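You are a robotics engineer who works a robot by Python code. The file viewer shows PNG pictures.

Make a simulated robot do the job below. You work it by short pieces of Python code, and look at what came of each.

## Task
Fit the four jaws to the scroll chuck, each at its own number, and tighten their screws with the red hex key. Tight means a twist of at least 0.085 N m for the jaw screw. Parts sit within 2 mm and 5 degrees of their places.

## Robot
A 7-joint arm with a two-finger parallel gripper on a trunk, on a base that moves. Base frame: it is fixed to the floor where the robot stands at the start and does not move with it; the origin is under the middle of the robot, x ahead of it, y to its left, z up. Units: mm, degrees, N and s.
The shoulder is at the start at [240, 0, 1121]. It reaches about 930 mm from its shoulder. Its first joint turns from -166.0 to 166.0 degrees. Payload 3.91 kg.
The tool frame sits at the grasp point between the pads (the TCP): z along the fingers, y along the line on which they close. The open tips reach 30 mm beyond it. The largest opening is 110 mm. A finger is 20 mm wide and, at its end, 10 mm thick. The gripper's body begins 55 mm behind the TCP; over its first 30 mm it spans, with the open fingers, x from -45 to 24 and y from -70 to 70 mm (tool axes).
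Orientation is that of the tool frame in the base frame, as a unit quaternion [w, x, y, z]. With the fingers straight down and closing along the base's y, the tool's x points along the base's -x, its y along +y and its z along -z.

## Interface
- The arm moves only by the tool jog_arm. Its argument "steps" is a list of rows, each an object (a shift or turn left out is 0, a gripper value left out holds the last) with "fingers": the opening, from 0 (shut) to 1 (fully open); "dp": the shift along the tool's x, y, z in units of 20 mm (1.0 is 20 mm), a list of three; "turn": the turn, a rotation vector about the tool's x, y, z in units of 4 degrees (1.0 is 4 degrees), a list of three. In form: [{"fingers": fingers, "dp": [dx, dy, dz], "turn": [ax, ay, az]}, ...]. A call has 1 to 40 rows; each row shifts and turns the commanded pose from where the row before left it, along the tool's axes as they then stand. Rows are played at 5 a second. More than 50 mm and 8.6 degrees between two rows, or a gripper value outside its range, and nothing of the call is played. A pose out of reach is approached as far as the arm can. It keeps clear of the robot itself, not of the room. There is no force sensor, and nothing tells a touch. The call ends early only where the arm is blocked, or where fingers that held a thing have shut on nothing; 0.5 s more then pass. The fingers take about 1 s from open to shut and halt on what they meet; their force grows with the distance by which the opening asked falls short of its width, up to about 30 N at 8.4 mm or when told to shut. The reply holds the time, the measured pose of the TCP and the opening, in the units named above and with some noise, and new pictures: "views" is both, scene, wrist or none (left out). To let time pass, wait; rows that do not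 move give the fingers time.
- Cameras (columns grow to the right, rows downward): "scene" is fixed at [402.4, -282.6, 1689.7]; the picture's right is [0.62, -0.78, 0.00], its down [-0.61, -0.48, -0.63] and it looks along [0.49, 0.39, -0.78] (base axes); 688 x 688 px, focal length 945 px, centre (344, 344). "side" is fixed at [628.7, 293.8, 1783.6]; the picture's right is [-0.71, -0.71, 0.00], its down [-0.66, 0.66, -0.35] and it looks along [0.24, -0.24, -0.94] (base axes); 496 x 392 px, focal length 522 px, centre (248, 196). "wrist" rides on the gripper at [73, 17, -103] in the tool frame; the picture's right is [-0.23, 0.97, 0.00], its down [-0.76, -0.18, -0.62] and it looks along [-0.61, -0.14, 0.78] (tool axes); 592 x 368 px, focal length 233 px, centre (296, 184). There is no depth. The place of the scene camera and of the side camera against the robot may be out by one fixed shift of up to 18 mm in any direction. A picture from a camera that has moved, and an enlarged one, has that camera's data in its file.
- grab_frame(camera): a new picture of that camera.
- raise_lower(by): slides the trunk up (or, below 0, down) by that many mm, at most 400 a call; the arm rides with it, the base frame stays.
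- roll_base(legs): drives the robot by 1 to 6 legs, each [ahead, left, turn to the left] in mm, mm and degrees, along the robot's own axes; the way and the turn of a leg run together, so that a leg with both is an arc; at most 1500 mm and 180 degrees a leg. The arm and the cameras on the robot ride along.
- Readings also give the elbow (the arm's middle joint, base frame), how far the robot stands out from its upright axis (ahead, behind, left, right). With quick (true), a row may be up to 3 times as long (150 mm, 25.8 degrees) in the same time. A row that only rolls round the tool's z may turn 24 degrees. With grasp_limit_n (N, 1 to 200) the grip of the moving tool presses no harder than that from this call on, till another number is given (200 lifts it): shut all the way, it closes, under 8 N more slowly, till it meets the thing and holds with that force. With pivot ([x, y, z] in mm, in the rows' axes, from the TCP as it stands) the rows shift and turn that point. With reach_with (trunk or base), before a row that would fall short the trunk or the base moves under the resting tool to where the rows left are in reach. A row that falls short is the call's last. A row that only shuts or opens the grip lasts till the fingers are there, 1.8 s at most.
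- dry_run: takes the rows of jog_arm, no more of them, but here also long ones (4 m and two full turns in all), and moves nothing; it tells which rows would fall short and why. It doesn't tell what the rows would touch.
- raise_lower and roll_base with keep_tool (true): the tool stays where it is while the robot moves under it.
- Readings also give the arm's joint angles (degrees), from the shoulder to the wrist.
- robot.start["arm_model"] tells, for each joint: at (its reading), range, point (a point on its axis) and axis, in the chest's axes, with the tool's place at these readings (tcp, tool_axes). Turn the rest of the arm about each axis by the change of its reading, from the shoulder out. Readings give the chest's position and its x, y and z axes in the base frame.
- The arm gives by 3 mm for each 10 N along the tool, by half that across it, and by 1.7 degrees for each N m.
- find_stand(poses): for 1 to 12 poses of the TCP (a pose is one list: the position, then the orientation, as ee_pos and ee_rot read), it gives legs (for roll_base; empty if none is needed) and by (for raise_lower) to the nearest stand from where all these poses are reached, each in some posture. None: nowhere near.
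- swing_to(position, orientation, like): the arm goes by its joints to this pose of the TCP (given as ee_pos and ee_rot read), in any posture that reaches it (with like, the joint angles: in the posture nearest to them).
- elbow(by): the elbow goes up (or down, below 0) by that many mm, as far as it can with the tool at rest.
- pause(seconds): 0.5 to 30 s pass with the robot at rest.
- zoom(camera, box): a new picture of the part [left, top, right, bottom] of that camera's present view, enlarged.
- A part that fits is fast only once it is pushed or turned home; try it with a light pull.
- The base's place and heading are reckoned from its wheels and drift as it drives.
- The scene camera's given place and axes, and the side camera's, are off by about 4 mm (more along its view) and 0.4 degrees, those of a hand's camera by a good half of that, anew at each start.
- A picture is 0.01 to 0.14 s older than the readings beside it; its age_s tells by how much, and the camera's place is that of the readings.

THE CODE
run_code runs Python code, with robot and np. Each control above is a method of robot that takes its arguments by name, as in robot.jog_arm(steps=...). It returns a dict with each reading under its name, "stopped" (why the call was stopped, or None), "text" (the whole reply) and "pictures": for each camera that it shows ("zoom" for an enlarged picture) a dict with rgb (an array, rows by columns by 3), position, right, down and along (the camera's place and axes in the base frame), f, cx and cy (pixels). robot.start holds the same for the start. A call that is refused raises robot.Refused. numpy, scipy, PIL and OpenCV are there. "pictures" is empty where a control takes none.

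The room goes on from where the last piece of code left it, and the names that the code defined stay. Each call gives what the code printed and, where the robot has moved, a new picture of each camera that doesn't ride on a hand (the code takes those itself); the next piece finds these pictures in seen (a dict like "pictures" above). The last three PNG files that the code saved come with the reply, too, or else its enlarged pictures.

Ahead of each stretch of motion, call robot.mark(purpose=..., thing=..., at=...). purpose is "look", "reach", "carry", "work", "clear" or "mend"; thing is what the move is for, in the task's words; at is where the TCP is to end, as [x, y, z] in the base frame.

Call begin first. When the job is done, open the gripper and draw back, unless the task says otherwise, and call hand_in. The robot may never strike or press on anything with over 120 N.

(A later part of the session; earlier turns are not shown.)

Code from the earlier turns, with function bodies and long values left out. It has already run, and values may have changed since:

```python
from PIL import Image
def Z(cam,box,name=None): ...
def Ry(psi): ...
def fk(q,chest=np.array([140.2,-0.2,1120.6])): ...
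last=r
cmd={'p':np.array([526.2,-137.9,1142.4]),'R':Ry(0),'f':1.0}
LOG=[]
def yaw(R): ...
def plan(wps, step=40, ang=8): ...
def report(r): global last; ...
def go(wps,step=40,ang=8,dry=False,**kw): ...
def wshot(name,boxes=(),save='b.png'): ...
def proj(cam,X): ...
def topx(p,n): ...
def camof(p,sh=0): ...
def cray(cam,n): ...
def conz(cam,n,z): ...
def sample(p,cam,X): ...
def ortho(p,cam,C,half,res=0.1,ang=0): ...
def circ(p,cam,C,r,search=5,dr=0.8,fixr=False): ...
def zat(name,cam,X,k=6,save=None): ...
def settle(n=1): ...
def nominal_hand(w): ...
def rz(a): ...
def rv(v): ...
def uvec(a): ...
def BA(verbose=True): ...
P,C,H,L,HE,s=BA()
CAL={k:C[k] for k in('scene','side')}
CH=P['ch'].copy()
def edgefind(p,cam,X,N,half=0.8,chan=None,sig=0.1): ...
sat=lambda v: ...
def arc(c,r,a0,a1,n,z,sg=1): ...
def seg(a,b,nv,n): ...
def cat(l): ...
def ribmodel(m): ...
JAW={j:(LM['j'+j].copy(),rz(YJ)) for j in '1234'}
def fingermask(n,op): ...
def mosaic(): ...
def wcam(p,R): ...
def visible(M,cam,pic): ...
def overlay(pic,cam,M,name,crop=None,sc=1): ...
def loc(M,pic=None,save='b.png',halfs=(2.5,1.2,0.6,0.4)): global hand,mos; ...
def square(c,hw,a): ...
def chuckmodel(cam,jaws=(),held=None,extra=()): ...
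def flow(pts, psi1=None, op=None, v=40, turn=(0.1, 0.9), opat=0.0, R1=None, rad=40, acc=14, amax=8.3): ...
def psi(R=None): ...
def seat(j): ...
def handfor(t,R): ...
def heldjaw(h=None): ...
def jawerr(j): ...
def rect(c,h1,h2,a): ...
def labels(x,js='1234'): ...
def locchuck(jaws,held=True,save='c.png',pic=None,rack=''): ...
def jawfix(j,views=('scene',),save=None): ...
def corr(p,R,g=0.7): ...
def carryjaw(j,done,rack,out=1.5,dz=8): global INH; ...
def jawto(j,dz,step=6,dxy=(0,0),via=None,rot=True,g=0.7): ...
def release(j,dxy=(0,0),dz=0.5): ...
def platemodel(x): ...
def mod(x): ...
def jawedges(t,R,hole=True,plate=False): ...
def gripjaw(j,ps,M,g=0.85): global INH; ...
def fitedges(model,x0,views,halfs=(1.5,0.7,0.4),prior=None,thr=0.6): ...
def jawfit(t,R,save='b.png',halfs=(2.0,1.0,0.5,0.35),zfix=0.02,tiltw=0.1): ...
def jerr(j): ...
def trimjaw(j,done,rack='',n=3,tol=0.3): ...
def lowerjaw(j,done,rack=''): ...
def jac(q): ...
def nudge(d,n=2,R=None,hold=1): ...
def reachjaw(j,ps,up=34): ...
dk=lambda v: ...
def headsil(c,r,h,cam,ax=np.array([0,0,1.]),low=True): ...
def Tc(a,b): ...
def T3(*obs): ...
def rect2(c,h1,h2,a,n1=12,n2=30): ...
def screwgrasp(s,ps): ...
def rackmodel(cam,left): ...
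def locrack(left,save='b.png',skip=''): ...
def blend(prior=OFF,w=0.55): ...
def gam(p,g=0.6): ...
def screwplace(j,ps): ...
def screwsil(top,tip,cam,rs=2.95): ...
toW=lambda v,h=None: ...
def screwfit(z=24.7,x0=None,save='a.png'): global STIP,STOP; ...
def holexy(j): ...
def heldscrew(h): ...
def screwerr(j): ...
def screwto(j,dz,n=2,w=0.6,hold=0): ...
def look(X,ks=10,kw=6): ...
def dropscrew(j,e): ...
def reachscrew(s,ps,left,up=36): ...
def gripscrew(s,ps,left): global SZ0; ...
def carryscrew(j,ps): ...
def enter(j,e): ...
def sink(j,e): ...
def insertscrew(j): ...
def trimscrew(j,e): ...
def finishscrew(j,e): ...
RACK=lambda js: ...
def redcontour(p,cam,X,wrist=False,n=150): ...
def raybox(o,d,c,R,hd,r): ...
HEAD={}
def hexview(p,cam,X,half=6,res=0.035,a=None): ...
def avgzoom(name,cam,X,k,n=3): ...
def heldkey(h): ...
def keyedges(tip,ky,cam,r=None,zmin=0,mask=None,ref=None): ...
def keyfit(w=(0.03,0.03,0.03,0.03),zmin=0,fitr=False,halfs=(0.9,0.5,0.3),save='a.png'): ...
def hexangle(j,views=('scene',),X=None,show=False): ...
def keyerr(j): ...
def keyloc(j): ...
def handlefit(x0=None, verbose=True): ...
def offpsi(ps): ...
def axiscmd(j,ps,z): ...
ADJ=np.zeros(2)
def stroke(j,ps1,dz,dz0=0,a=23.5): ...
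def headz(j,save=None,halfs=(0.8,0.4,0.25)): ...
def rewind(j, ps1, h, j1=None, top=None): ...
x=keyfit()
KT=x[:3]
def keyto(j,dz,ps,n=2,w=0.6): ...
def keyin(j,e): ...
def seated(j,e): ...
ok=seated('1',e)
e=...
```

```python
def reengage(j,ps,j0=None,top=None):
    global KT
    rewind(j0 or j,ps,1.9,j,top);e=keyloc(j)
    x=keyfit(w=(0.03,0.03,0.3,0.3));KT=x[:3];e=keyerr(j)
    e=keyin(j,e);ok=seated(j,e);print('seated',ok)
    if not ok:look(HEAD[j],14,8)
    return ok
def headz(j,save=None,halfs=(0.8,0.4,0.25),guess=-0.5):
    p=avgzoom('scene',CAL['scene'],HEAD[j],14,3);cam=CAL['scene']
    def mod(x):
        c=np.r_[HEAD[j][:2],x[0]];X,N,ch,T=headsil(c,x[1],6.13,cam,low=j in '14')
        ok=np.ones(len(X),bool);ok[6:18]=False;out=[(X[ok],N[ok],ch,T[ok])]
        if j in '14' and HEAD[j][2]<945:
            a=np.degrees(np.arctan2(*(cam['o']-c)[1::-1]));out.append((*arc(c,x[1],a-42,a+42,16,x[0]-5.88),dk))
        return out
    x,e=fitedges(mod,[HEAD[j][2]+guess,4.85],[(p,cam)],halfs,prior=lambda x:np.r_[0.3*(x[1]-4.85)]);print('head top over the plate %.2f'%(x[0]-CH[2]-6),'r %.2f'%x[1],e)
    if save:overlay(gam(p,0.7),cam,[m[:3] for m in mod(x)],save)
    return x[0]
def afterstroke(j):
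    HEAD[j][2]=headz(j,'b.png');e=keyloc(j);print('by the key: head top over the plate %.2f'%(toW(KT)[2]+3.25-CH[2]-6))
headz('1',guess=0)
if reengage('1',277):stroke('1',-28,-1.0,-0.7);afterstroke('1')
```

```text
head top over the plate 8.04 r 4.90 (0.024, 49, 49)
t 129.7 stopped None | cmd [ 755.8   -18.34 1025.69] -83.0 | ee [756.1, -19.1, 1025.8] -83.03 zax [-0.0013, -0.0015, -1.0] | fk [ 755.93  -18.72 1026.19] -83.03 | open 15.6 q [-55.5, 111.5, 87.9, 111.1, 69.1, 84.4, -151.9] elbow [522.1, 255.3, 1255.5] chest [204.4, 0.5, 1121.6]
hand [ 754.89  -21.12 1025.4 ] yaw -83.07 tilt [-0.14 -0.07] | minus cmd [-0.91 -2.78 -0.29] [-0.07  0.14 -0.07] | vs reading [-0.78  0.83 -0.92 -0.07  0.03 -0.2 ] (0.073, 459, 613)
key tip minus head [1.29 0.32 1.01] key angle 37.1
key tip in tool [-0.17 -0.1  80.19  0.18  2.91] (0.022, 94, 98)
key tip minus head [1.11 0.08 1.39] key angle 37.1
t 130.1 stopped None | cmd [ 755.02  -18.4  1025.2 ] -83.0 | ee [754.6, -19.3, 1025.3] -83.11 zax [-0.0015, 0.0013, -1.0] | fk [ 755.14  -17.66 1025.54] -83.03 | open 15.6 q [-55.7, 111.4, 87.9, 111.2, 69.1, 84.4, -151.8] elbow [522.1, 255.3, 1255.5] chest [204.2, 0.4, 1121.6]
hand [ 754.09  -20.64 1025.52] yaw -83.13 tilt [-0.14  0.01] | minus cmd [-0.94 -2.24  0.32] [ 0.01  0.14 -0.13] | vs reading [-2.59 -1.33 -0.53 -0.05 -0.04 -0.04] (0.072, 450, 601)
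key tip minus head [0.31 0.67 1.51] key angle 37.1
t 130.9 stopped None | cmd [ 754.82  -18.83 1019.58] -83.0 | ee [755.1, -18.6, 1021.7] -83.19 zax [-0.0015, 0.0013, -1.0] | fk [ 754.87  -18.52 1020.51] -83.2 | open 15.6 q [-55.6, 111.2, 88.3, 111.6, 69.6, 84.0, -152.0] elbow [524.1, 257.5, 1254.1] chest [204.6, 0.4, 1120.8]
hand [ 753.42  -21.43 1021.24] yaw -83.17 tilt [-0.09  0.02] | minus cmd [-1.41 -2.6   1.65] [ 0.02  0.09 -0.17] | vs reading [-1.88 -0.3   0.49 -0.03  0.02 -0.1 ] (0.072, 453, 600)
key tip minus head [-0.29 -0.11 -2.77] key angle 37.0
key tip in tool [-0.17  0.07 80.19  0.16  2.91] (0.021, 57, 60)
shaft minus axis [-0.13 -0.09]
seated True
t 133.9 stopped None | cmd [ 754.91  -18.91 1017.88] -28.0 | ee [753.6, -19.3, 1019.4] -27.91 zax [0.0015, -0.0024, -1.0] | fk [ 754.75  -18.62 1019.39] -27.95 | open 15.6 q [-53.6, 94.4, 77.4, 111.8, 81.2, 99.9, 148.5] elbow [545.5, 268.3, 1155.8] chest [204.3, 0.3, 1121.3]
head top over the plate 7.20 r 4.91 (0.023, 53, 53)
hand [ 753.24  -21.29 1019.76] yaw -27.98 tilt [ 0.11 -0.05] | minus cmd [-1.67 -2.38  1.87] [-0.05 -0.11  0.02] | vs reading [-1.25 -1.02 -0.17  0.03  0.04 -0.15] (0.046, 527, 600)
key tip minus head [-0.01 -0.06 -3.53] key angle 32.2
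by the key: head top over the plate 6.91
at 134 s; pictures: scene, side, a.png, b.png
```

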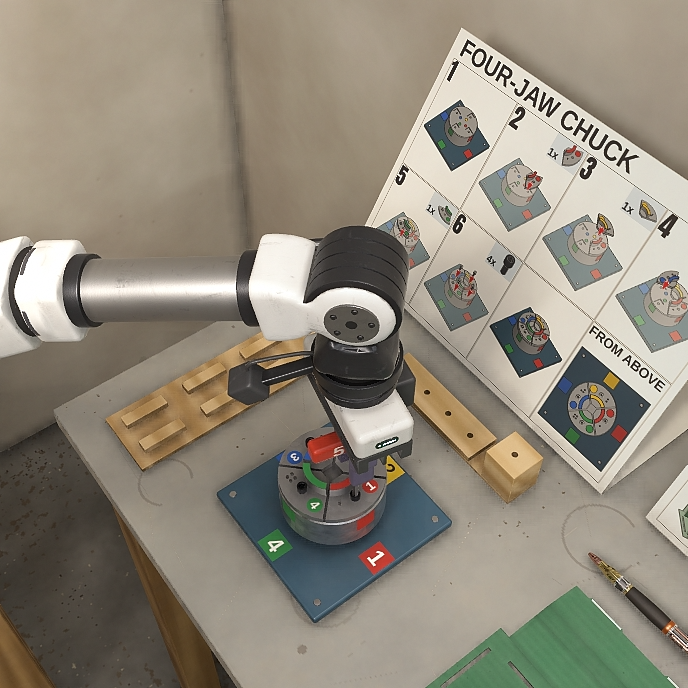

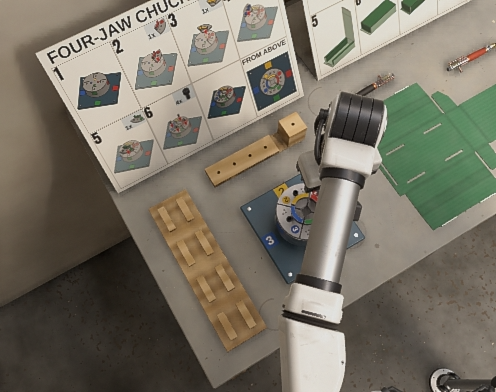

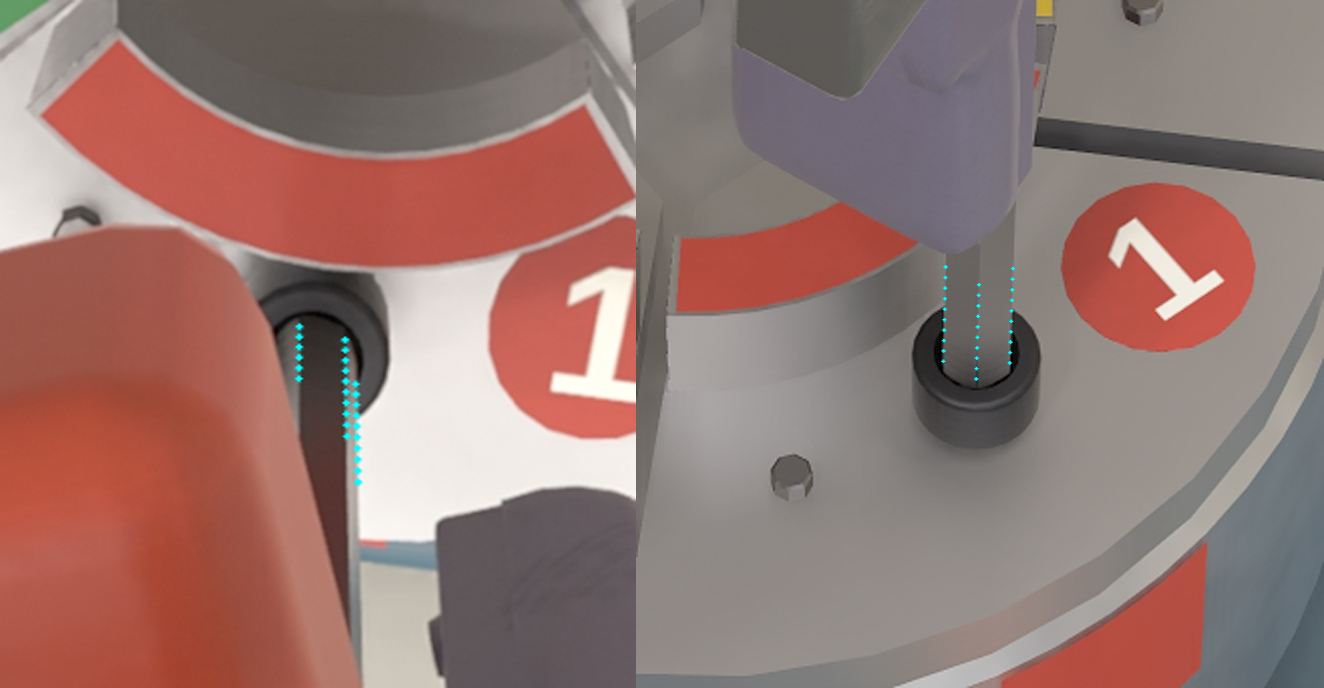

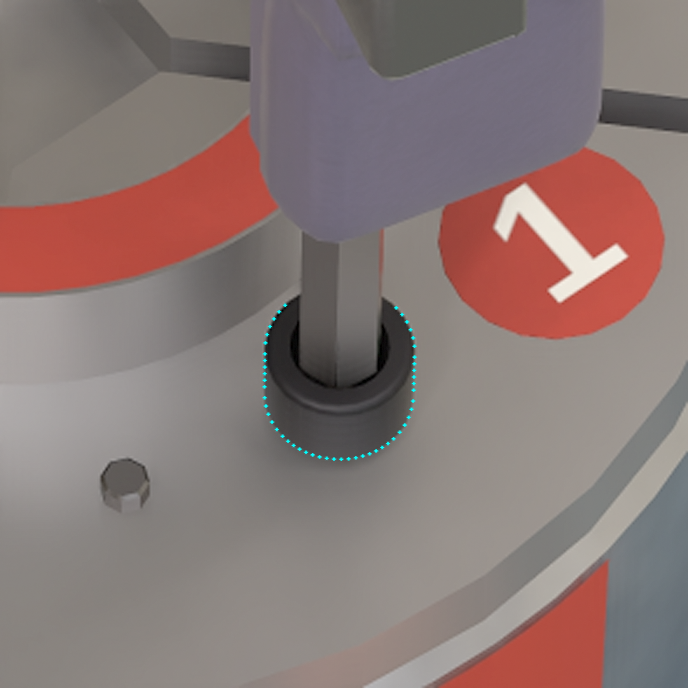

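```python
def offpsi(ps): return np.array([np.interp(ps,[-30,75,165,277],[-1.5,-1.7,-1.8,-1.45]),np.interp(ps,[-30,75,165,277],[-2.3,-2.3,-2.7,-2.8]),0])
def rewind(j,ps1,h,j1=None,top=None):
    j1=j1 or j;ps0=psi();p=cmd['p'].copy();zend=HEAD[j1][2]+h+KT[2];ztop=max(HEAD[j][2]+(top or 3.0)+KT[2],zend+1.5)
    n=max(int(np.ceil(abs(ps1-ps0-4)/23.5)),4 if j1!=j else 1);wp=[(np.r_[p[:2],p[2]+3],ps0+3.5,None),(np.r_[p[:2],ztop],ps0+4,None)]
    for i in range(1,n+1):
        t=i/n;ps=ps0+4+(ps1-ps0-4)*t;u=min(1,t*n/max(n-2,1));u=u*u*(3-2*u);z=ztop if i<n-1 else (ztop+2*zend)/3 if i<n else zend
        wp.append((axiscmd(j,ps,z)*(1-u)+u*axiscmd(j1,ps,z),ps,None))
    return go(wp,ang=24)
def reengage(j,ps,j0=None,top=None):
    global KT
    rewind(j0 or j,ps,1.4,j,top);e=keyloc(j)
    x=keyfit(w=(0.03,0.03,0.2,0.3));KT=x[:3];e=keyerr(j)
    e=keyin(j,e);ok=seated(j,e);print('seated',ok)
    if not ok:look(HEAD[j],14,8)
    return ok
def drive(j,ps1,push=0.5):
    # stroke with the commanded height set from the socket's floor
    dz=-(psi()-ps1)/360;z0=HEAD[j][2]-3.2+KT[2]-0.8-push;return stroke(j,ps1,dz,z0-cmd['p'][2])
if reengage('1',277):drive('1',-28);afterstroke('1')
```

```text
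t 137.4 stopped None | cmd [ 755.03  -18.5  1024.69] -83.0 | ee [755.8, -19.4, 1024.2] -83.35 zax [-0.0017, 0.0042, -1.0] | fk [ 755.38  -18.95 1024.09] -83.24 | open 15.6 q [-55.3, 108.8, 86.3, 111.3, 71.2, 86.9, -152.8] elbow [528.9, 257.4, 1241.8] chest [204.6, 0.3, 1121.2]
hand [ 753.57  -22.08 1024.09] yaw -83.34 tilt [-0.17  0.19] | minus cmd [-1.46 -3.58 -0.6 ] [ 0.19  0.17 -0.34] | vs reading [-0.88 -0.47 -0.38 -0.02 -0.11 -0.06] (0.074, 456, 611)
key tip minus head [-0.24 -0.51  0.8 ] key angle 36.9
key tip in tool [-0.12 -0.08 79.69  0.14  2.92] (0.025, 91, 94)
key tip minus head [-0.23 -0.47  1.3 ] key angle 36.9
t 138.3 stopped None | cmd [ 755.18  -18.19 1019.29] -83.0 | ee [755.6, -20.1, 1019.8] -83.35 zax [-0.0015, 0.0013, -1.0] | fk [ 755.51  -18.63 1019.57] -83.43 | open 15.6 q [-55.4, 108.4, 86.7, 111.5, 71.6, 86.4, -152.6] elbow [527.6, 261.4, 1235.4] chest [204.5, 0.3, 1121.3]
hand [ 753.89  -21.2  1019.88] yaw -83.41 tilt [-0.17  0.02] | minus cmd [-1.29 -3.    0.59] [ 0.02  0.17 -0.41] | vs reading [-1.43 -1.67 -0.   -0.01  0.02 -0.08] (0.074, 436, 588)
key tip minus head [ 0.08  0.17 -2.91] key angle 36.8
key tip in tool [-0.22 -0.14 79.69  0.18  2.91] (0.025, 54, 60)
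shaft minus axis [0.03 0.07]
seated True
t 141.5 stopped None | cmd [ 754.94  -19.05 1017.44] -28.0 | ee [755.2, -19.0, 1018.9] -28.35 zax [0.0014, -0.0024, -1.0] | fk [ 755.16  -17.92 1018.75] -28.16 | open 15.6 q [-54.1, 95.9, 78.8, 111.9, 80.3, 97.9, 149.1] elbow [542.5, 269.6, 1167.8] chest [204.5, 0.5, 1123.3]
head top over the plate 6.37 r 4.90 (0.023, 53, 53)
hand [ 753.14  -21.07 1018.45] yaw -28.24 tilt [ 0.13 -0.18] | minus cmd [-1.8  -2.02  1.01] [-0.18 -0.13 -0.24] | vs reading [-0.86 -0.77  0.04 -0.05 -0.02 -0.04] (0.049, 530, 597)
key tip minus head [-0.12  0.03 -3.51] key angle 32.0
by the key: head top over the plate 6.11
at 141 s; pictures: scene, side, a.png, b.png
```

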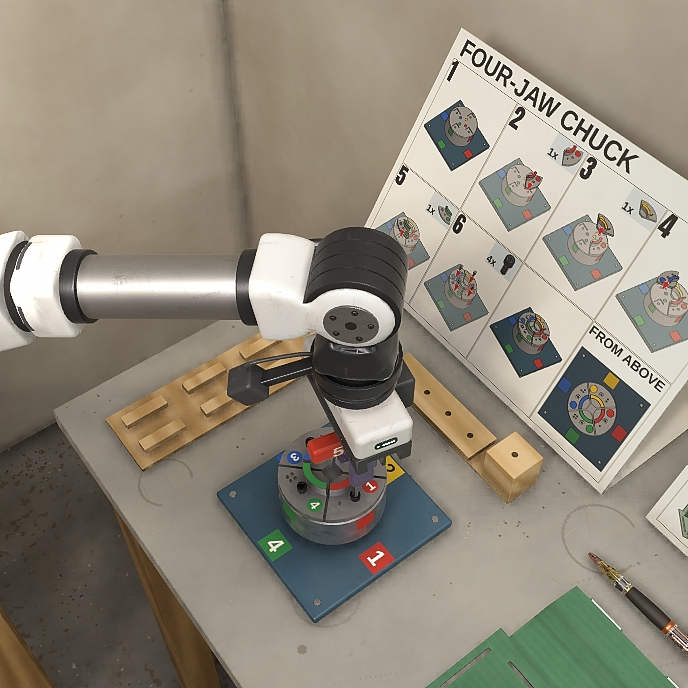

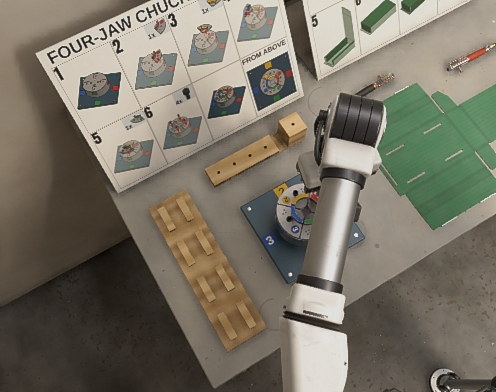

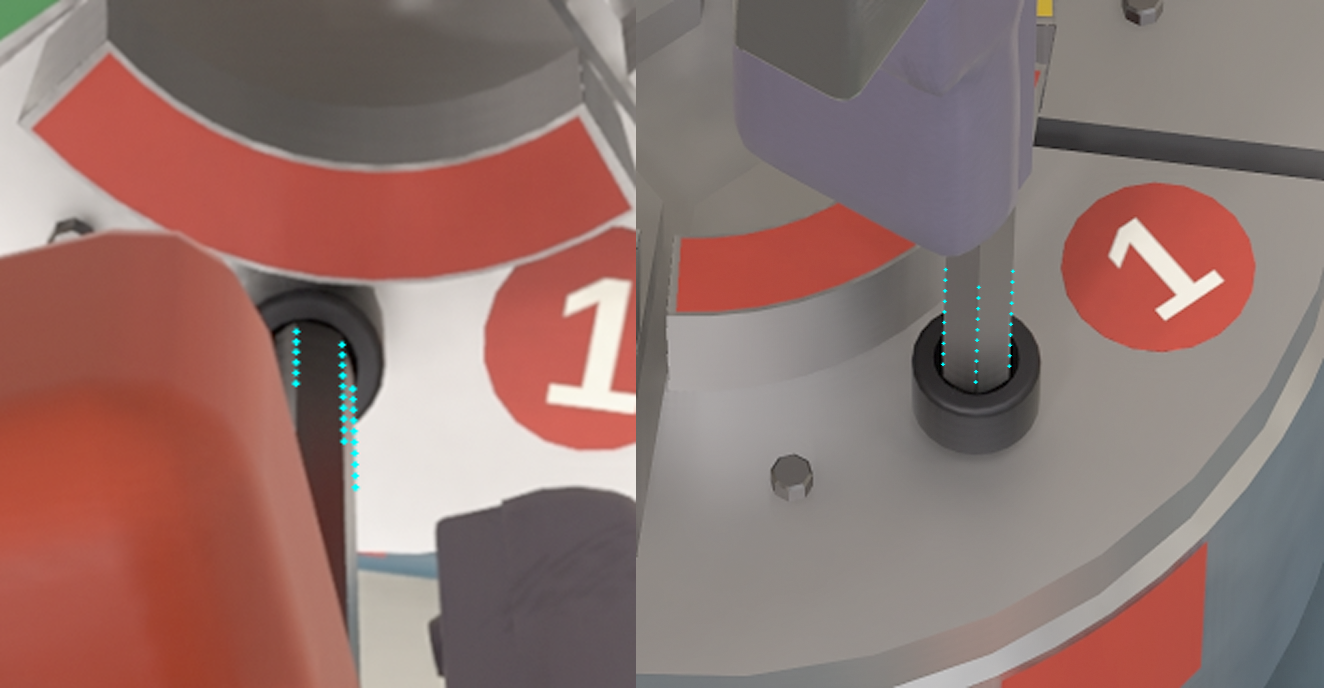

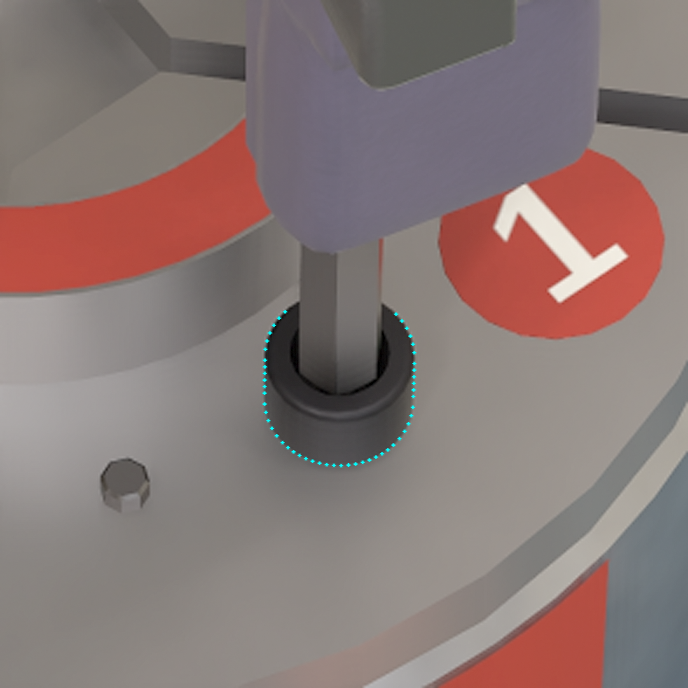

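```python
def twist(save=None):
    # sideways shift of the handle's end in the wrist picture, as an angle about the tool's z
    p=Z('wrist',[232,98,330,159]);zc=KT[2]-99.2;out=[]
    for y,z,s in[(7.8,zc+4.6,1),(-7.8,zc-5.5,-1)]:
        X=np.array([[x,y,z] for x in np.linspace(28,37,12)]);N=np.tile([0,s,0.],(12,1))
        n,g=edgefind(p,HE,X,N,7,lambda v:100*(v[...,0]-v[...,1])/(v[...,0]+v[...,1]+20),0.12)
        out.append(np.median([conz(HE,a,z)[1]-y for a in n]))
    if save:Image.fromarray(p['rgb']).save(save)
    return np.degrees(np.array(out)/32.5)
TW0=twist();print(TW0)
def creep(j,step=8,n=25,stop=1.2):
    for i in range(n):
        ps=psi()-step
        if ps<-32:return None
        go([(axiscmd(j,ps,cmd['p'][2]-step/360),ps,None)],ang=24);t=twist('b.png')-TW0;print('  psi %.1f twist'%ps,t,'opening',last['opening'])
        if abs(t).min()>stop or last['opening']>16.3:return t
if reengage('1',277):
    drive('1',195);print(twist()-TW0);headz('1',guess=-0.2);t=creep('1')
```

```text
[ 3.22 -0.62]
t 145.0 stopped None | cmd [ 755.02  -18.54 1023.36] -83.0 | ee [755.5, -18.7, 1023.0] -83.35 zax [-0.0028, -0.0002, -1.0] | fk [ 757.33  -18.55 1022.81] -83.29 | open 15.6 q [-55.6, 110.2, 87.4, 111.4, 70.2, 85.0, -152.1] elbow [523.0, 257.5, 1246.8] chest [206.1, 0.4, 1121.2]
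hand [ 754.12  -21.05 1022.05] yaw -83.34 tilt [-0.08 -0.08] | minus cmd [-0.89 -2.51 -1.31] [-0.08  0.08 -0.34] | vs reading [-2.12 -1.99 -0.05  0.06 -0.01 -0.17] (0.076, 437, 595)
key tip minus head [0.44 0.18 0.09] key angle 36.9
key tip in tool [-0.39 -0.21 79.2   0.24  2.91] (0.018, 91, 94)
key tip minus head [ 0.34 -0.11  0.58] key angle 36.9
t 145.9 stopped None | cmd [ 754.8   -18.47 1018.68] -83.0 | ee [756.3, -19.1, 1018.7] -83.19 zax [-0.0028, -0.0002, -1.0] | fk [ 757.57  -18.18 1019.03] -83.25 | open 15.6 q [-55.5, 110.0, 87.9, 111.4, 70.5, 84.7, -152.1] elbow [524.5, 256.9, 1244.7] chest [205.7, 0.3, 1121.4]
hand [ 754.35  -20.97 1018.51] yaw -83.26 tilt [-0.11 -0.08] | minus cmd [-0.44 -2.5  -0.17] [-0.08  0.11 -0.26] | vs reading [-1.08 -0.51 -0.29  0.06 -0.01 -0.21] (0.072, 457, 590)
key tip minus head [ 0.53 -0.03 -2.96] key angle 36.9
key tip in tool [ 0.08  0.09 79.2   0.2   2.93] (0.027, 41, 55)
shaft minus axis [0.78 0.48]
seated False
at 146 s; pictures: scene, side, a.png
```

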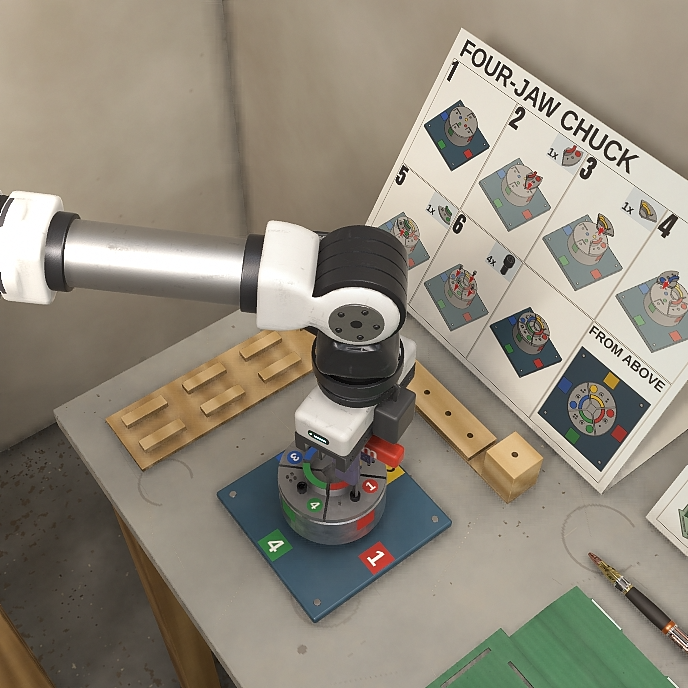

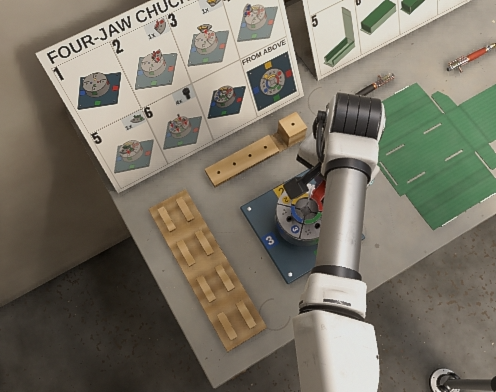

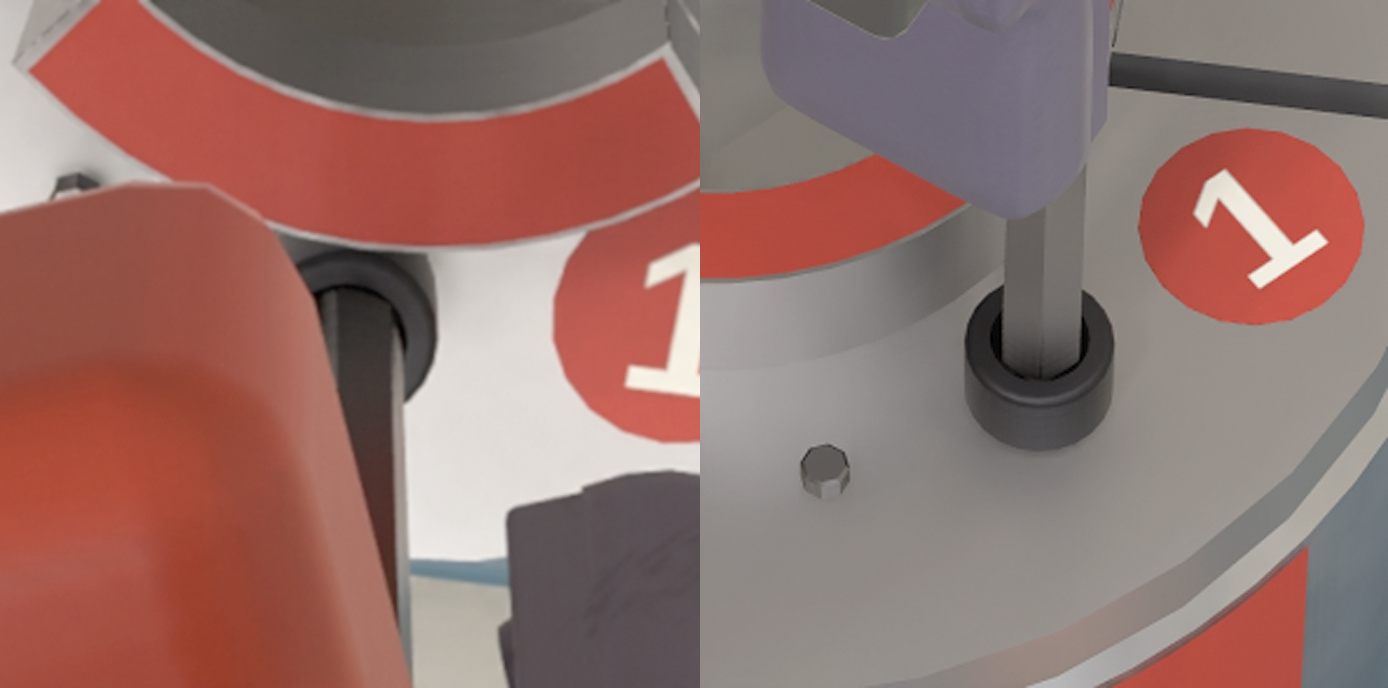

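```python
def seated(j,e): return e[2]<-2.3 and np.linalg.norm(e[:2])<1.6
def drive(j,ps1,push=0.0):
    dz=-(psi()-ps1)/360;z0=HEAD[j][2]-3.2+KT[2]-push;return stroke(j,ps1,dz,z0-cmd['p'][2])
TW0=twist();print(TW0)
drive('1',195,0.2);print(twist()-TW0);headz('1',guess=-0.2);t=creep('1')
```

```text
er the plate 6.18 r 4.91 (0.022, 53, 53)
t 147.6 stopped None | cmd [ 755.65  -18.92 1017.82] -173.0 | ee [756.8, -18.6, 1018.8] -173.12 zax [0.008, 0.0005, -1.0] | fk [ 756.08  -18.83 1017.86] -173.06 | open 15.6 q [-54.9, 101.6, 82.4, 111.8, 76.8, 92.5, -64.9] elbow [535.3, 266.8, 1196.7] chest [204.3, -0.5, 1121.2]
  psi 187.0 twist [-0.13 -0.09] opening 15.6
t 148.2 stopped None | cmd [ 755.65  -18.98 1017.8 ] 179.0 | ee [757.3, -18.6, 1018.8] 178.62 zax [-0.002, 0.002, -1.0] | fk [ 756.2   -19.21 1017.81] 178.67 | open 15.6 q [-54.6, 101.0, 82.1, 111.4, 76.8, 93.3, -56.6] elbow [537.6, 267.2, 1192.9] chest [204.2, -0.5, 1121.2]
  psi 179.0 twist [-0.18 -0.15] opening 15.6
t 148.8 stopped None | cmd [ 755.64  -19.04 1017.78] 171.0 | ee [756.8, -20.3, 1018.2] 170.82 zax [-0.0038, 0.0023, -1.0] | fk [ 756.57  -20.18 1017.74] 170.73 | open 15.6 q [-54.3, 100.5, 81.8, 111.3, 77.2, 93.9, -48.9] elbow [539.5, 266.4, 1189.7] chest [204.2, -0.5, 1121.2]
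  psi 171.0 twist [-0.22 -0.09] opening 15.6
t 149.4 stopped None | cmd [ 755.62  -19.11 1017.76] 163.0 | ee [756.5, -20.4, 1018.2] 162.86 zax [0.0, -0.0, -1.0] | fk [ 756.27  -20.19 1017.49] 162.9 | open 15.6 q [-54.4, 99.9, 81.4, 111.5, 77.6, 94.2, -41.2] elbow [540.1, 269.2, 1189.8] chest [204.3, -0.5, 1121.2]
  psi 163.0 twist [-0.22 -0.09] opening 15.6
t 149.9 stopped None | cmd [ 755.56  -19.18 1017.73] 155.0 | ee [756.5, -19.5, 1018.7] 154.71 zax [0.0039, -0.0009, -1.0] | fk [ 756.64  -20.35 1018.42] 154.92 | open 15.6 q [-54.3, 99.1, 80.6, 111.6, 78.2, 95.1, -33.5] elbow [538.8, 269.5, 1183.0] chest [204.8, -0.4, 1120.5]
  psi 155.0 twist [-0.22 -0.09] opening 15.6
t 150.4 stopped None | cmd [ 755.5   -19.25 1017.71] 147.0 | ee [754.8, -21.5, 1017.7] 147.01 zax [0.0036, 0.0052, -1.0] | fk [ 755.92  -21.12 1018.41] 146.93 | open 15.6 q [-54.0, 98.8, 80.4, 111.7, 78.6, 95.8, -25.9] elbow [540.2, 267.7, 1180.9] chest [204.8, -0.5, 1120.6]
  psi 147.0 twist [-0.26 -0.11] opening 15.6
t 151.0 stopped None | cmd [ 755.43  -19.31 1017.69] 139.0 | ee [754.8, -21.3, 1017.7] 138.78 zax [0.0007, 0.0019, -1.0] | fk [ 756.14  -20.94 1018.01] 138.8 | open 15.6 q [-53.9, 98.2, 80.1, 111.5, 78.8, 96.3, -17.7] elbow [541.1, 265.9, 1177.9] chest [204.6, -0.5, 1120.6]
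  psi 139.0 twist [-0.31 -0.09] opening 15.6
t 151.6 stopped None | cmd [ 755.36  -19.37 1017.67] 131.0 | ee [754.7, -21.3, 1017.6] 130.71 zax [0.0008, 0.0018, -1.0] | fk [ 755.81  -20.73 1017.68] 131.0 | open 15.6 q [-53.9, 97.7, 79.8, 111.6, 79.1, 96.7, -10.0] elbow [543.6, 267.7, 1173.5] chest [204.7, -0.4, 1120.6]
  psi 131.0 twist [-0.31 -0.09] opening 15.6
t 152.2 stopped None | cmd [ 755.29  -19.41 1017.64] 123.0 | ee [754.4, -21.4, 1017.6] 122.61 zax [0.001, 0.0018, -1.0] | fk [ 755.36  -21.25 1017.78] 122.69 | open 15.6 q [-53.8, 97.3, 79.5, 111.7, 79.4, 97.1, -1.9] elbow [541.8, 268.0, 1174.3] chest [204.6, -0.4, 1120.6]
  psi 123.0 twist [-0.31 -0.07] opening 15.6
t 152.7 stopped None | cmd [ 755.22  -19.45 1017.62] 115.0 | ee [754.4, -20.1, 1017.7] 114.75 zax [0.0072, 0.0001, -1.0] | fk [ 754.77  -20.56 1017.9 ] 114.8 | open 15.6 q [-54.0, 96.8, 79.1, 112.0, 79.8, 97.4, 5.9] elbow [541.7, 269.4, 1169.5] chest [204.7, -0.5, 1120.6]
  psi 115.0 twist [-0.35 -0.15] opening 15.6
t 153.4 stopped None | cmd [ 755.15  -19.47 1017.6 ] 107.0 | ee [754.9, -19.9, 1017.6] 106.74 zax [-0.0028, -0.0004, -1.0] | fk [ 755.45  -20.37 1017.54] 106.77 | open 15.6 q [-53.7, 96.3, 78.9, 111.5, 79.8, 98.1, 14.1] elbow [544.1, 267.1, 1167.5] chest [204.6, -0.5, 1120.6]
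  psi 107.0 twist [-0.31 -0.22] opening 15.6
t 154.1 stopped None | cmd [ 755.08  -19.49 1017.58] 99.0 | ee [757.0, -19.9, 1017.7] 98.67 zax [-0.0028, -0.0002, -1.0] | fk [ 755.59  -20.53 1017.74] 98.68 | open 15.6 q [-53.6, 95.9, 78.6, 111.5, 80.1, 98.5, 22.1] elbow [544.9, 268.2, 1165.5] chest [204.6, -0.5, 1120.6]
  psi 99.0 twist [-0.2  -0.46] opening 15.6
t 154.6 stopped None | cmd [ 755.01  -19.5  1017.56] 91.0 | ee [756.8, -20.0, 1017.7] 90.81 zax [-0.0014, 0.0014, -1.0] | fk [ 756.64  -19.52 1017.54] 90.93 | open 15.6 q [-53.7, 95.9, 78.8, 111.6, 80.3, 98.3, 29.9] elbow [544.3, 267.3, 1165.7] chest [205.4, -0.1, 1121.8]
  psi 91.0 twist [-0.26 -0.53] opening 15.6
t 155.1 stopped None | cmd [ 754.95  -19.51 1017.53] 83.0 | ee [756.6, -20.0, 1017.6] 82.94 zax [-0.0013, 0.0015, -1.0] | fk [ 756.3   -19.99 1017.55] 82.85 | open 15.6 q [-53.6, 95.5, 78.5, 111.7, 80.6, 98.7, 37.8] elbow [545.5, 266.7, 1163.5] chest [205.4, -0.1, 1121.7]
  psi 83.0 twist [-0.26 -0.37] opening 15.6
t 155.7 stopped None | cmd [ 754.89  -19.5  1017.51] 75.0 | ee [756.5, -20.1, 1017.6] 74.63 zax [0.0016, 0.0012, -1.0] | fk [ 756.29  -19.95 1017.66] 74.87 | open 15.6 q [-53.6, 95.1, 78.2, 111.8, 80.9, 99.0, 45.7] elbow [545.8, 266.0, 1160.9] chest [205.5, -0.1, 1121.7]
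  psi 75.0 twist [-0.26 -0.35] opening 15.6
t 156.2 stopped None | cmd [ 754.84  -19.46 1017.49] 67.0 | ee [754.6, -20.5, 1018.0] 66.9 zax [0.0033, 0.0022, -1.0] | fk [ 755.99  -19.59 1017.77] 66.99 | open 15.6 q [-53.6, 94.7, 77.9, 111.9, 81.2, 99.4, 53.5] elbow [542.5, 268.3, 1158.5] chest [205.5, -0.1, 1121.7]
  psi 67.0 twist [-0.33 -0.33] opening 15.6
t 156.8 stopped None | cmd [ 754.79  -19.4  1017.47] 59.0 | ee [755.0, -20.6, 1017.9] 58.92 zax [-0.0008, -0.0027, -1.0] | fk [ 755.93  -20.41 1017.79] 58.82 | open 15.6 q [-54.0, 97.2, 79.8, 111.7, 79.3, 96.7, 62.2] elbow [543.9, 269.3, 1172.9] chest [205.2, -0.2, 1123.0]
  psi 59.0 twist [-0.26 -0.26] opening 15.6
t 157.4 stopped None | cmd [ 754.74  -19.35 1017.44] 51.0 | ee [757.1, -20.1, 1017.6] 50.82 zax [-0.0036, -0.0017, -1.0] | fk [ 756.71  -20.35 1017.88] 50.81 | open 15.6 q [-53.8, 96.7, 79.5, 111.5, 79.6, 97.2, 70.2] elbow [544.4, 265.6, 1172.9] chest [205.2, 0.1, 1123.1]
  psi 51.0 twist [ 1.04 -0.42] opening 15.6
t 157.9 stopped None | cmd [ 754.71  -19.29 1017.42] 43.0 | ee [757.0, -20.2, 1017.5] 43.07 zax [-0.0045, 0.0004, -1.0] | fk [ 756.08  -20.82 1017.89] 43.01 | open 15.6 q [-53.7, 96.3, 79.2, 111.6, 79.8, 97.7, 77.8] elbow [545.7, 265.8, 1172.4] chest [205.4, -0.0, 1123.0]
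  psi 43.0 twist [ 1.01 -0.37] opening 15.6
t 158.4 stopped None | cmd [ 754.68  -19.23 1017.4 ] 35.0 | ee [756.9, -20.2, 1017.5] 34.8 zax [-0.0063, 0.0001, -1.0] | fk [ 756.03  -20.69 1018.09] 34.81 | open 15.6 q [-53.6, 95.9, 78.9, 111.6, 80.1, 98.2, 85.9] elbow [545.5, 267.2, 1165.7] chest [205.4, -0.0, 1123.0]
  psi 35.0 twist [ 0.99 -0.37] opening 15.6
t 159.1 stopped None | cmd [ 754.66  -19.16 1017.38] 27.0 | ee [756.8, -20.2, 1017.5] 26.82 zax [-0.0063, 0.0006, -1.0] | fk [ 755.74  -20.51 1017.2 ] 26.73 | open 15.6 q [-53.5, 95.4, 78.7, 111.6, 80.4, 98.7, 93.9] elbow [544.5, 265.8, 1165.8] chest [205.4, -0.0, 1123.0]
  psi 27.0 twist [-0.26 -0.4 ] opening 15.6
t 159.6 stopped None | cmd [ 754.65  -19.1  1017.36] 19.0 | ee [756.7, -20.2, 1017.5] 19.11 zax [-0.0066, 0.0029, -1.0] | fk [ 755.58  -20.84 1017.4 ] 19.03 | open 15.6 q [-53.4, 95.0, 78.4, 111.6, 80.6, 99.1, 101.5] elbow [544.7, 268.1, 1162.5] chest [205.4, -0.0, 1123.0]
  psi 19.0 twist [-0.22 -0.44] opening 15.6
t 160.1 stopped None | cmd [ 754.65  -19.04 1017.33] 11.0 | ee [756.6, -20.1, 1017.5] 11.02 zax [-0.0082, 0.0012, -1.0] | fk [ 755.76  -20.18 1017.59] 10.95 | open 15.6 q [-53.4, 94.6, 78.1, 111.6, 80.9, 99.5, 109.6] elbow [547.0, 267.9, 1156.6] chest [205.4, -0.0, 1123.0]
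  psi 11.0 twist [-0.24 -0.44] opening 15.6
t 160.6 stopped None | cmd [ 754.66  -18.98 1017.31] 3.0 | ee [754.9, -20.3, 1017.3] 2.86 zax [-0.0061, 0.0038, -1.0] | fk [ 755.84  -20.47 1017.48] 2.92 | open 15.6 q [-53.8, 97.0, 79.7, 111.6, 79.4, 97.1, 118.0] elbow [541.6, 268.2, 1173.1] chest [205.2, 0.1, 1122.8]
  psi 3.0 twist [-0.35 -0.57] opening 15.6
t 161.1 stopped None | cmd [ 754.68  -18.93 1017.29] -5.0 | ee [754.7, -20.0, 1017.3] -5.04 zax [-0.0038, 0.0042, -1.0] | fk [ 755.7   -19.75 1017.71] -4.88 | open 15.6 q [-53.8, 96.5, 79.3, 111.7, 79.8, 97.7, 125.7] elbow [541.4, 268.9, 1170.6] chest [205.4, 0.1, 1122.7]
  psi -5.0 twist [ 0.86 -0.71] opening 15.6
at 161 s; pictures: scene, side, b.png
```

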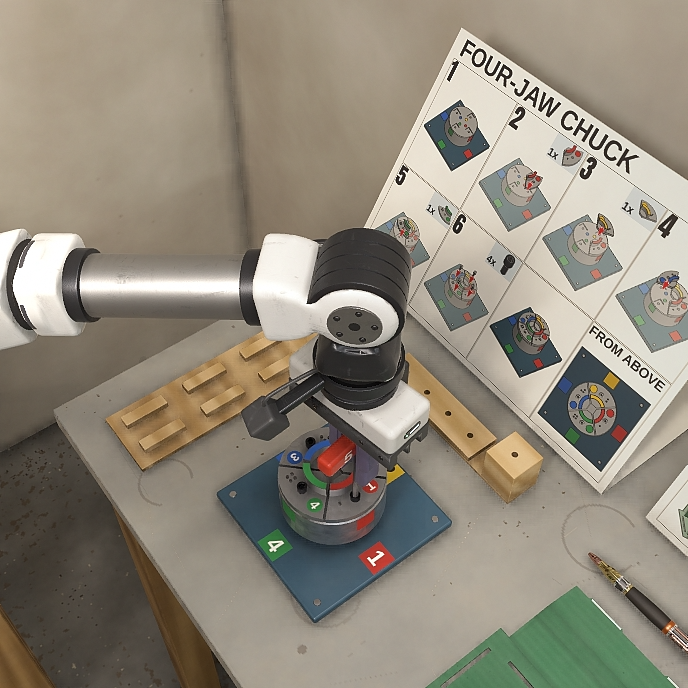

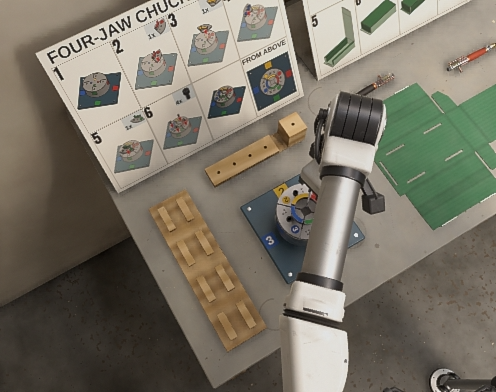

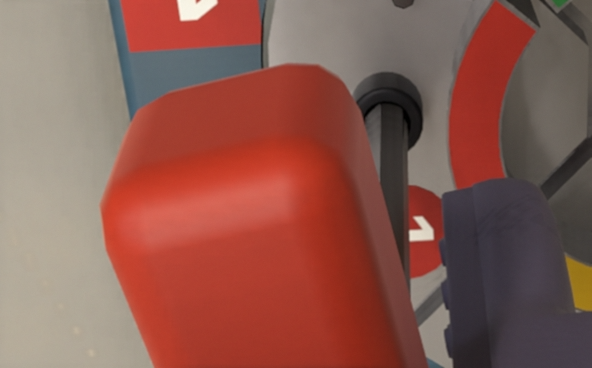

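```python
z=headz('1','b.png',guess=-0.6);e=keyloc('1');look(HEAD['1'],24,12);print(twist(),TW0)
```

```text
head top over the plate 5.74 r 4.89 (0.022, 53, 53)
hand [ 753.47  -22.   1017.34] yaw -4.87 tilt [-0.22  0.09] | minus cmd [-1.21 -3.08  0.05] [0.09 0.22 0.13] | vs reading [-0.85 -1.26 -1.65  0.06  0.06 -0.03] (0.05, 489, 545)
key tip minus head [ 0.04 -0.66 -4.13] key angle 55.3
[ 1.65 -0.88] [ 0.79 -0.18]
at 161 s; pictures: b.png, a.png
```

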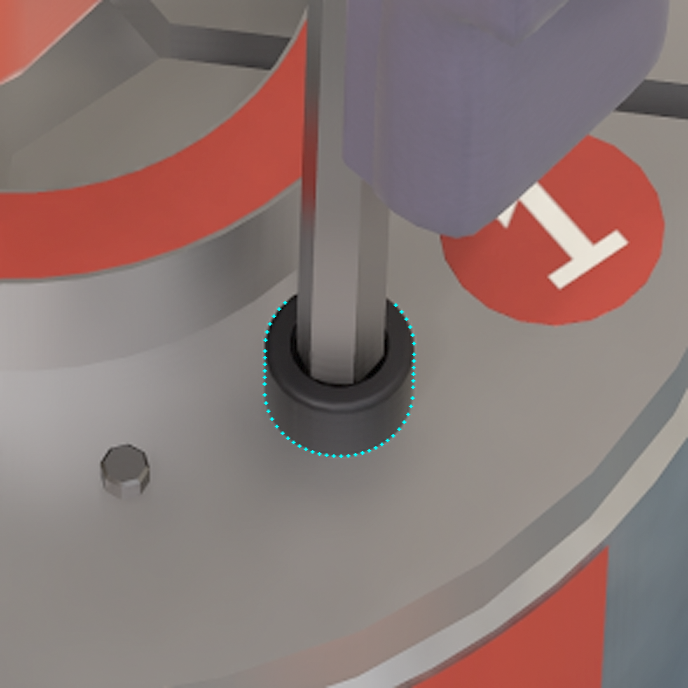

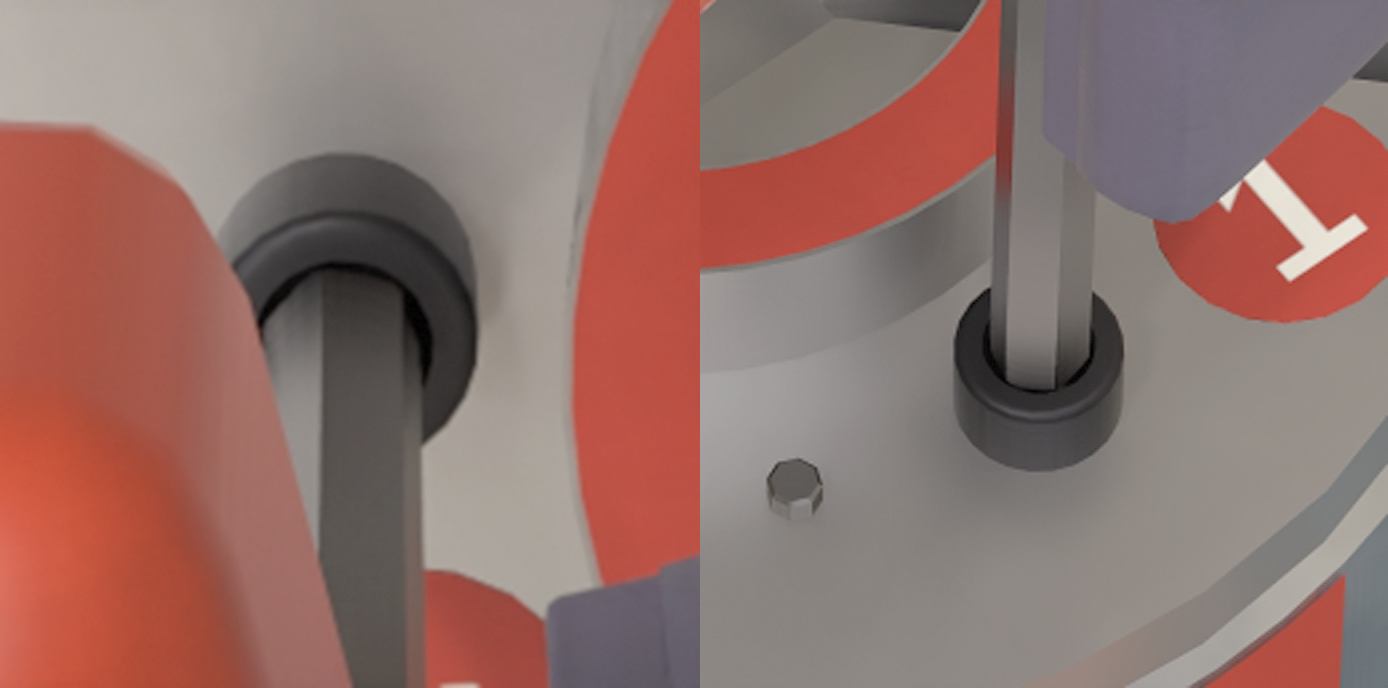

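```python
def fingergap():
    p=Z('wrist',[290,118,350,163]);X=np.array([[10,8.7,z] for z in np.linspace(27.5,29,6)]);N=np.tile([0,-1,0.],(6,1))
    n,g=edgefind(p,HE,X,N,2.5,lambda v:100*(v[...,2]-v[...,1])/(v[...,2]+v[...,1]+10)-0.2*v.mean(-1),0.1)
    return 2*(np.median([conz(HE,a,x[2])[1] for a,x in zip(n,X)])-0.9)
def short(r):
    pf,Rf,_=fk(r['joint angles'],np.array(r['chest position']));return (yaw(Rf)-yaw(cmd['R'])+180)%360-180
print('gap',fingergap())
def step1(j,a):
    ps=psi()-a;go([(axiscmd(j,ps,cmd['p'][2]-a/360),ps,None)],ang=24);t=twist('b.png')-TW0
    print('  psi %.1f twist'%ps,t,'opening',last['opening'],'gap %.2f'%fingergap(),'lag %.2f'%short(last));return t
for i in range(4):
    t=step1('1',7)
    if t[1]<-2 or last['opening']>16.1:break
```

```text
gap 15.500000000000039
t 161.6 stopped None | cmd [ 754.7   -18.88 1017.27] -12.0 | ee [754.8, -20.1, 1017.3] -11.59 zax [-0.0058, 0.0026, -1.0] | fk [ 755.6   -19.64 1017.37] -11.66 | open 15.6 q [-53.7, 96.1, 79.1, 111.7, 80.1, 98.1, 132.4] elbow [543.5, 268.0, 1168.8] chest [205.3, 0.2, 1122.8]
  psi -12.0 twist [ 0.15 -1.08] opening 15.6 gap 15.43 lag 0.34
t 162.1 stopped None | cmd [ 754.72  -18.84 1017.25] -19.0 | ee [754.8, -19.8, 1017.3] -18.64 zax [-0.0016, 0.0023, -1.0] | fk [ 755.87  -19.47 1018.01] -18.57 | open 15.9 q [-53.7, 95.8, 78.8, 111.7, 80.3, 98.4, 139.3] elbow [545.0, 268.5, 1164.3] chest [205.4, 0.1, 1122.8]
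  psi -19.0 twist [-0.68 -2.18] opening 15.9 gap 15.75 lag 0.43
at 162 s; pictures: scene, side, b.png
```

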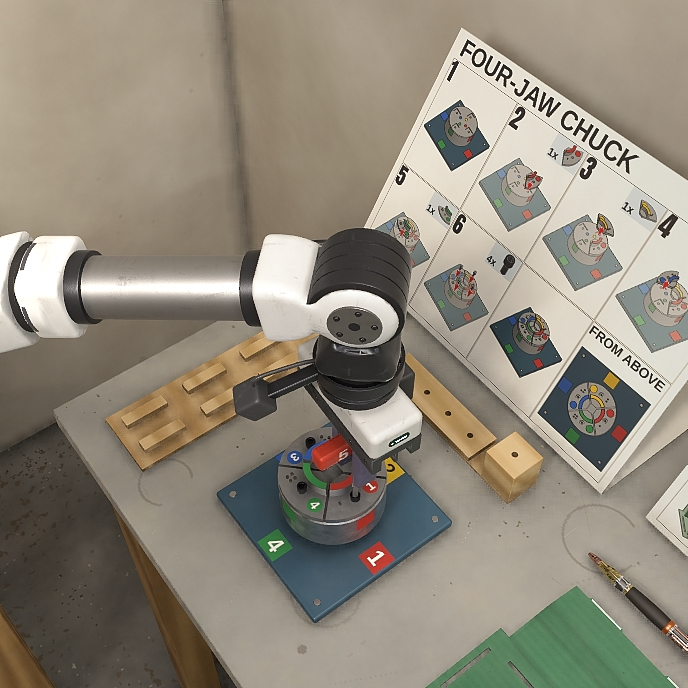

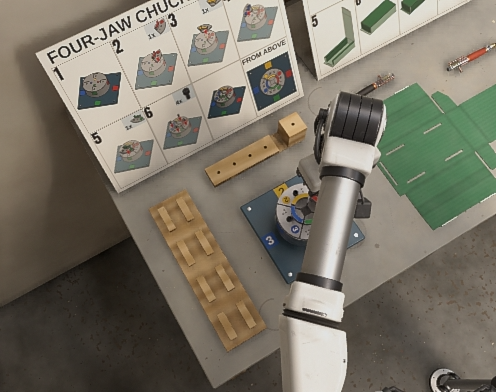

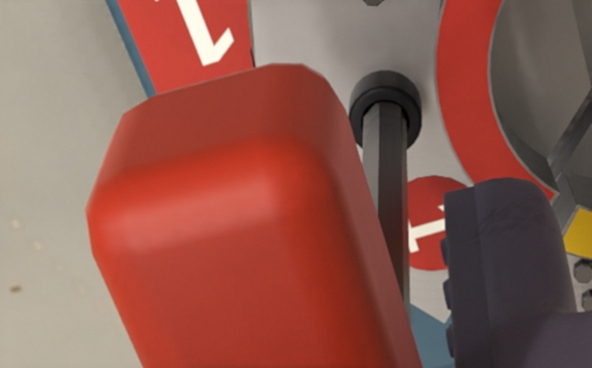

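```python
HEAD['1'][2]=CH[2]+6+5.75
for j in '234':HEAD[j][2]=CH[2]+6+9.8
def rewind(j,ps1,h,j1=None,top=None,back=4):
    j1=j1 or j;ps0=psi();p=cmd['p'].copy();zend=HEAD[j1][2]+h+KT[2]+0.3;ztop=max(HEAD[j][2]+(top or 3.0)+KT[2],zend+1.5)
    n=max(int(np.ceil(abs(ps1-ps0-back)/23.5)),4 if j1!=j else 1)
    wp=[(np.r_[p[:2],p[2]+(3 if j1==j else 0.5)],ps0+back-0.5,None),(np.r_[p[:2],ztop],ps0+back,None,10)]
    m=n-2 if j1==j else n-3
    for i in range(1,n+1):
        ps=ps0+back+(ps1-ps0-back)*i/n;u=min(1,i/m);u=u*u*(3-2*u);z=ztop if i<n-1 else (ztop+2*zend)/3 if i<n else zend
        wp.append((axiscmd(j,ps,z)*(1-u)+u*axiscmd(j1,ps,z),ps,None))
    return go(wp,ang=24)
def report(r):
    global last
    last=r;LOG.append(dict(cmd={k:np.copy(v) for k,v in cmd.items()},r={k:v for k,v in r.items() if k!='pictures'}))
    print('t',r['time'],r['stopped'],'cmd',cmd['p'],round(psi(),1),'ee',r['ee_pos'],'lag %.2f'%short(r),'open',r['opening'],'q7',r['joint angles'][6])
    if r['stopped']:print(r['text'])
def nextscrew(j0,j,ps):
    global KT
    robot.mark(purpose='carry',thing='red hex key',at=(HEAD[j]+[0,0,KT[2]]).round(1).tolist())
    rewind(j0,ps,1.8,j,15,7);keyloc(j);x=keyfit(w=(0.03,0.03,0.1,0.3),halfs=(1.2,0.6,0.3));KT=x[:3];return keyerr(j)
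e=nextscrew('1','3',255.7)
print('screw 1 socket angle',hexangle('1',show='b.png'));headz('1',guess=0);JAW['1']=jawfix('1')
```

```text
Traceback (most recent call last):
  File "code88", line 22, in <module>
    e=nextscrew('1','3',255.7)
  File "code88", line 21, in nextscrew
    rewind(j0,ps,1.8,j,15,7);keyloc(j);x=keyfit(w=(0.03,0.03,0.1,0.3),halfs=(1.2,0.6,0.3));KT=x[:3];return keyerr(j)
    ~~~~~~^^^^^^^^^^^^^^^^^^
  File "code88", line 12, in rewind
    return go(wp,ang=24)
  File "code15", line 38, in go
    r=robot.jog_arm(steps=rows,**kw);cmd.update(p=p,R=R,f=f);report(r);return r
Refused: row 4 steps farther than a row can; nothing moved
at 162 s; pictures: scene, side
```

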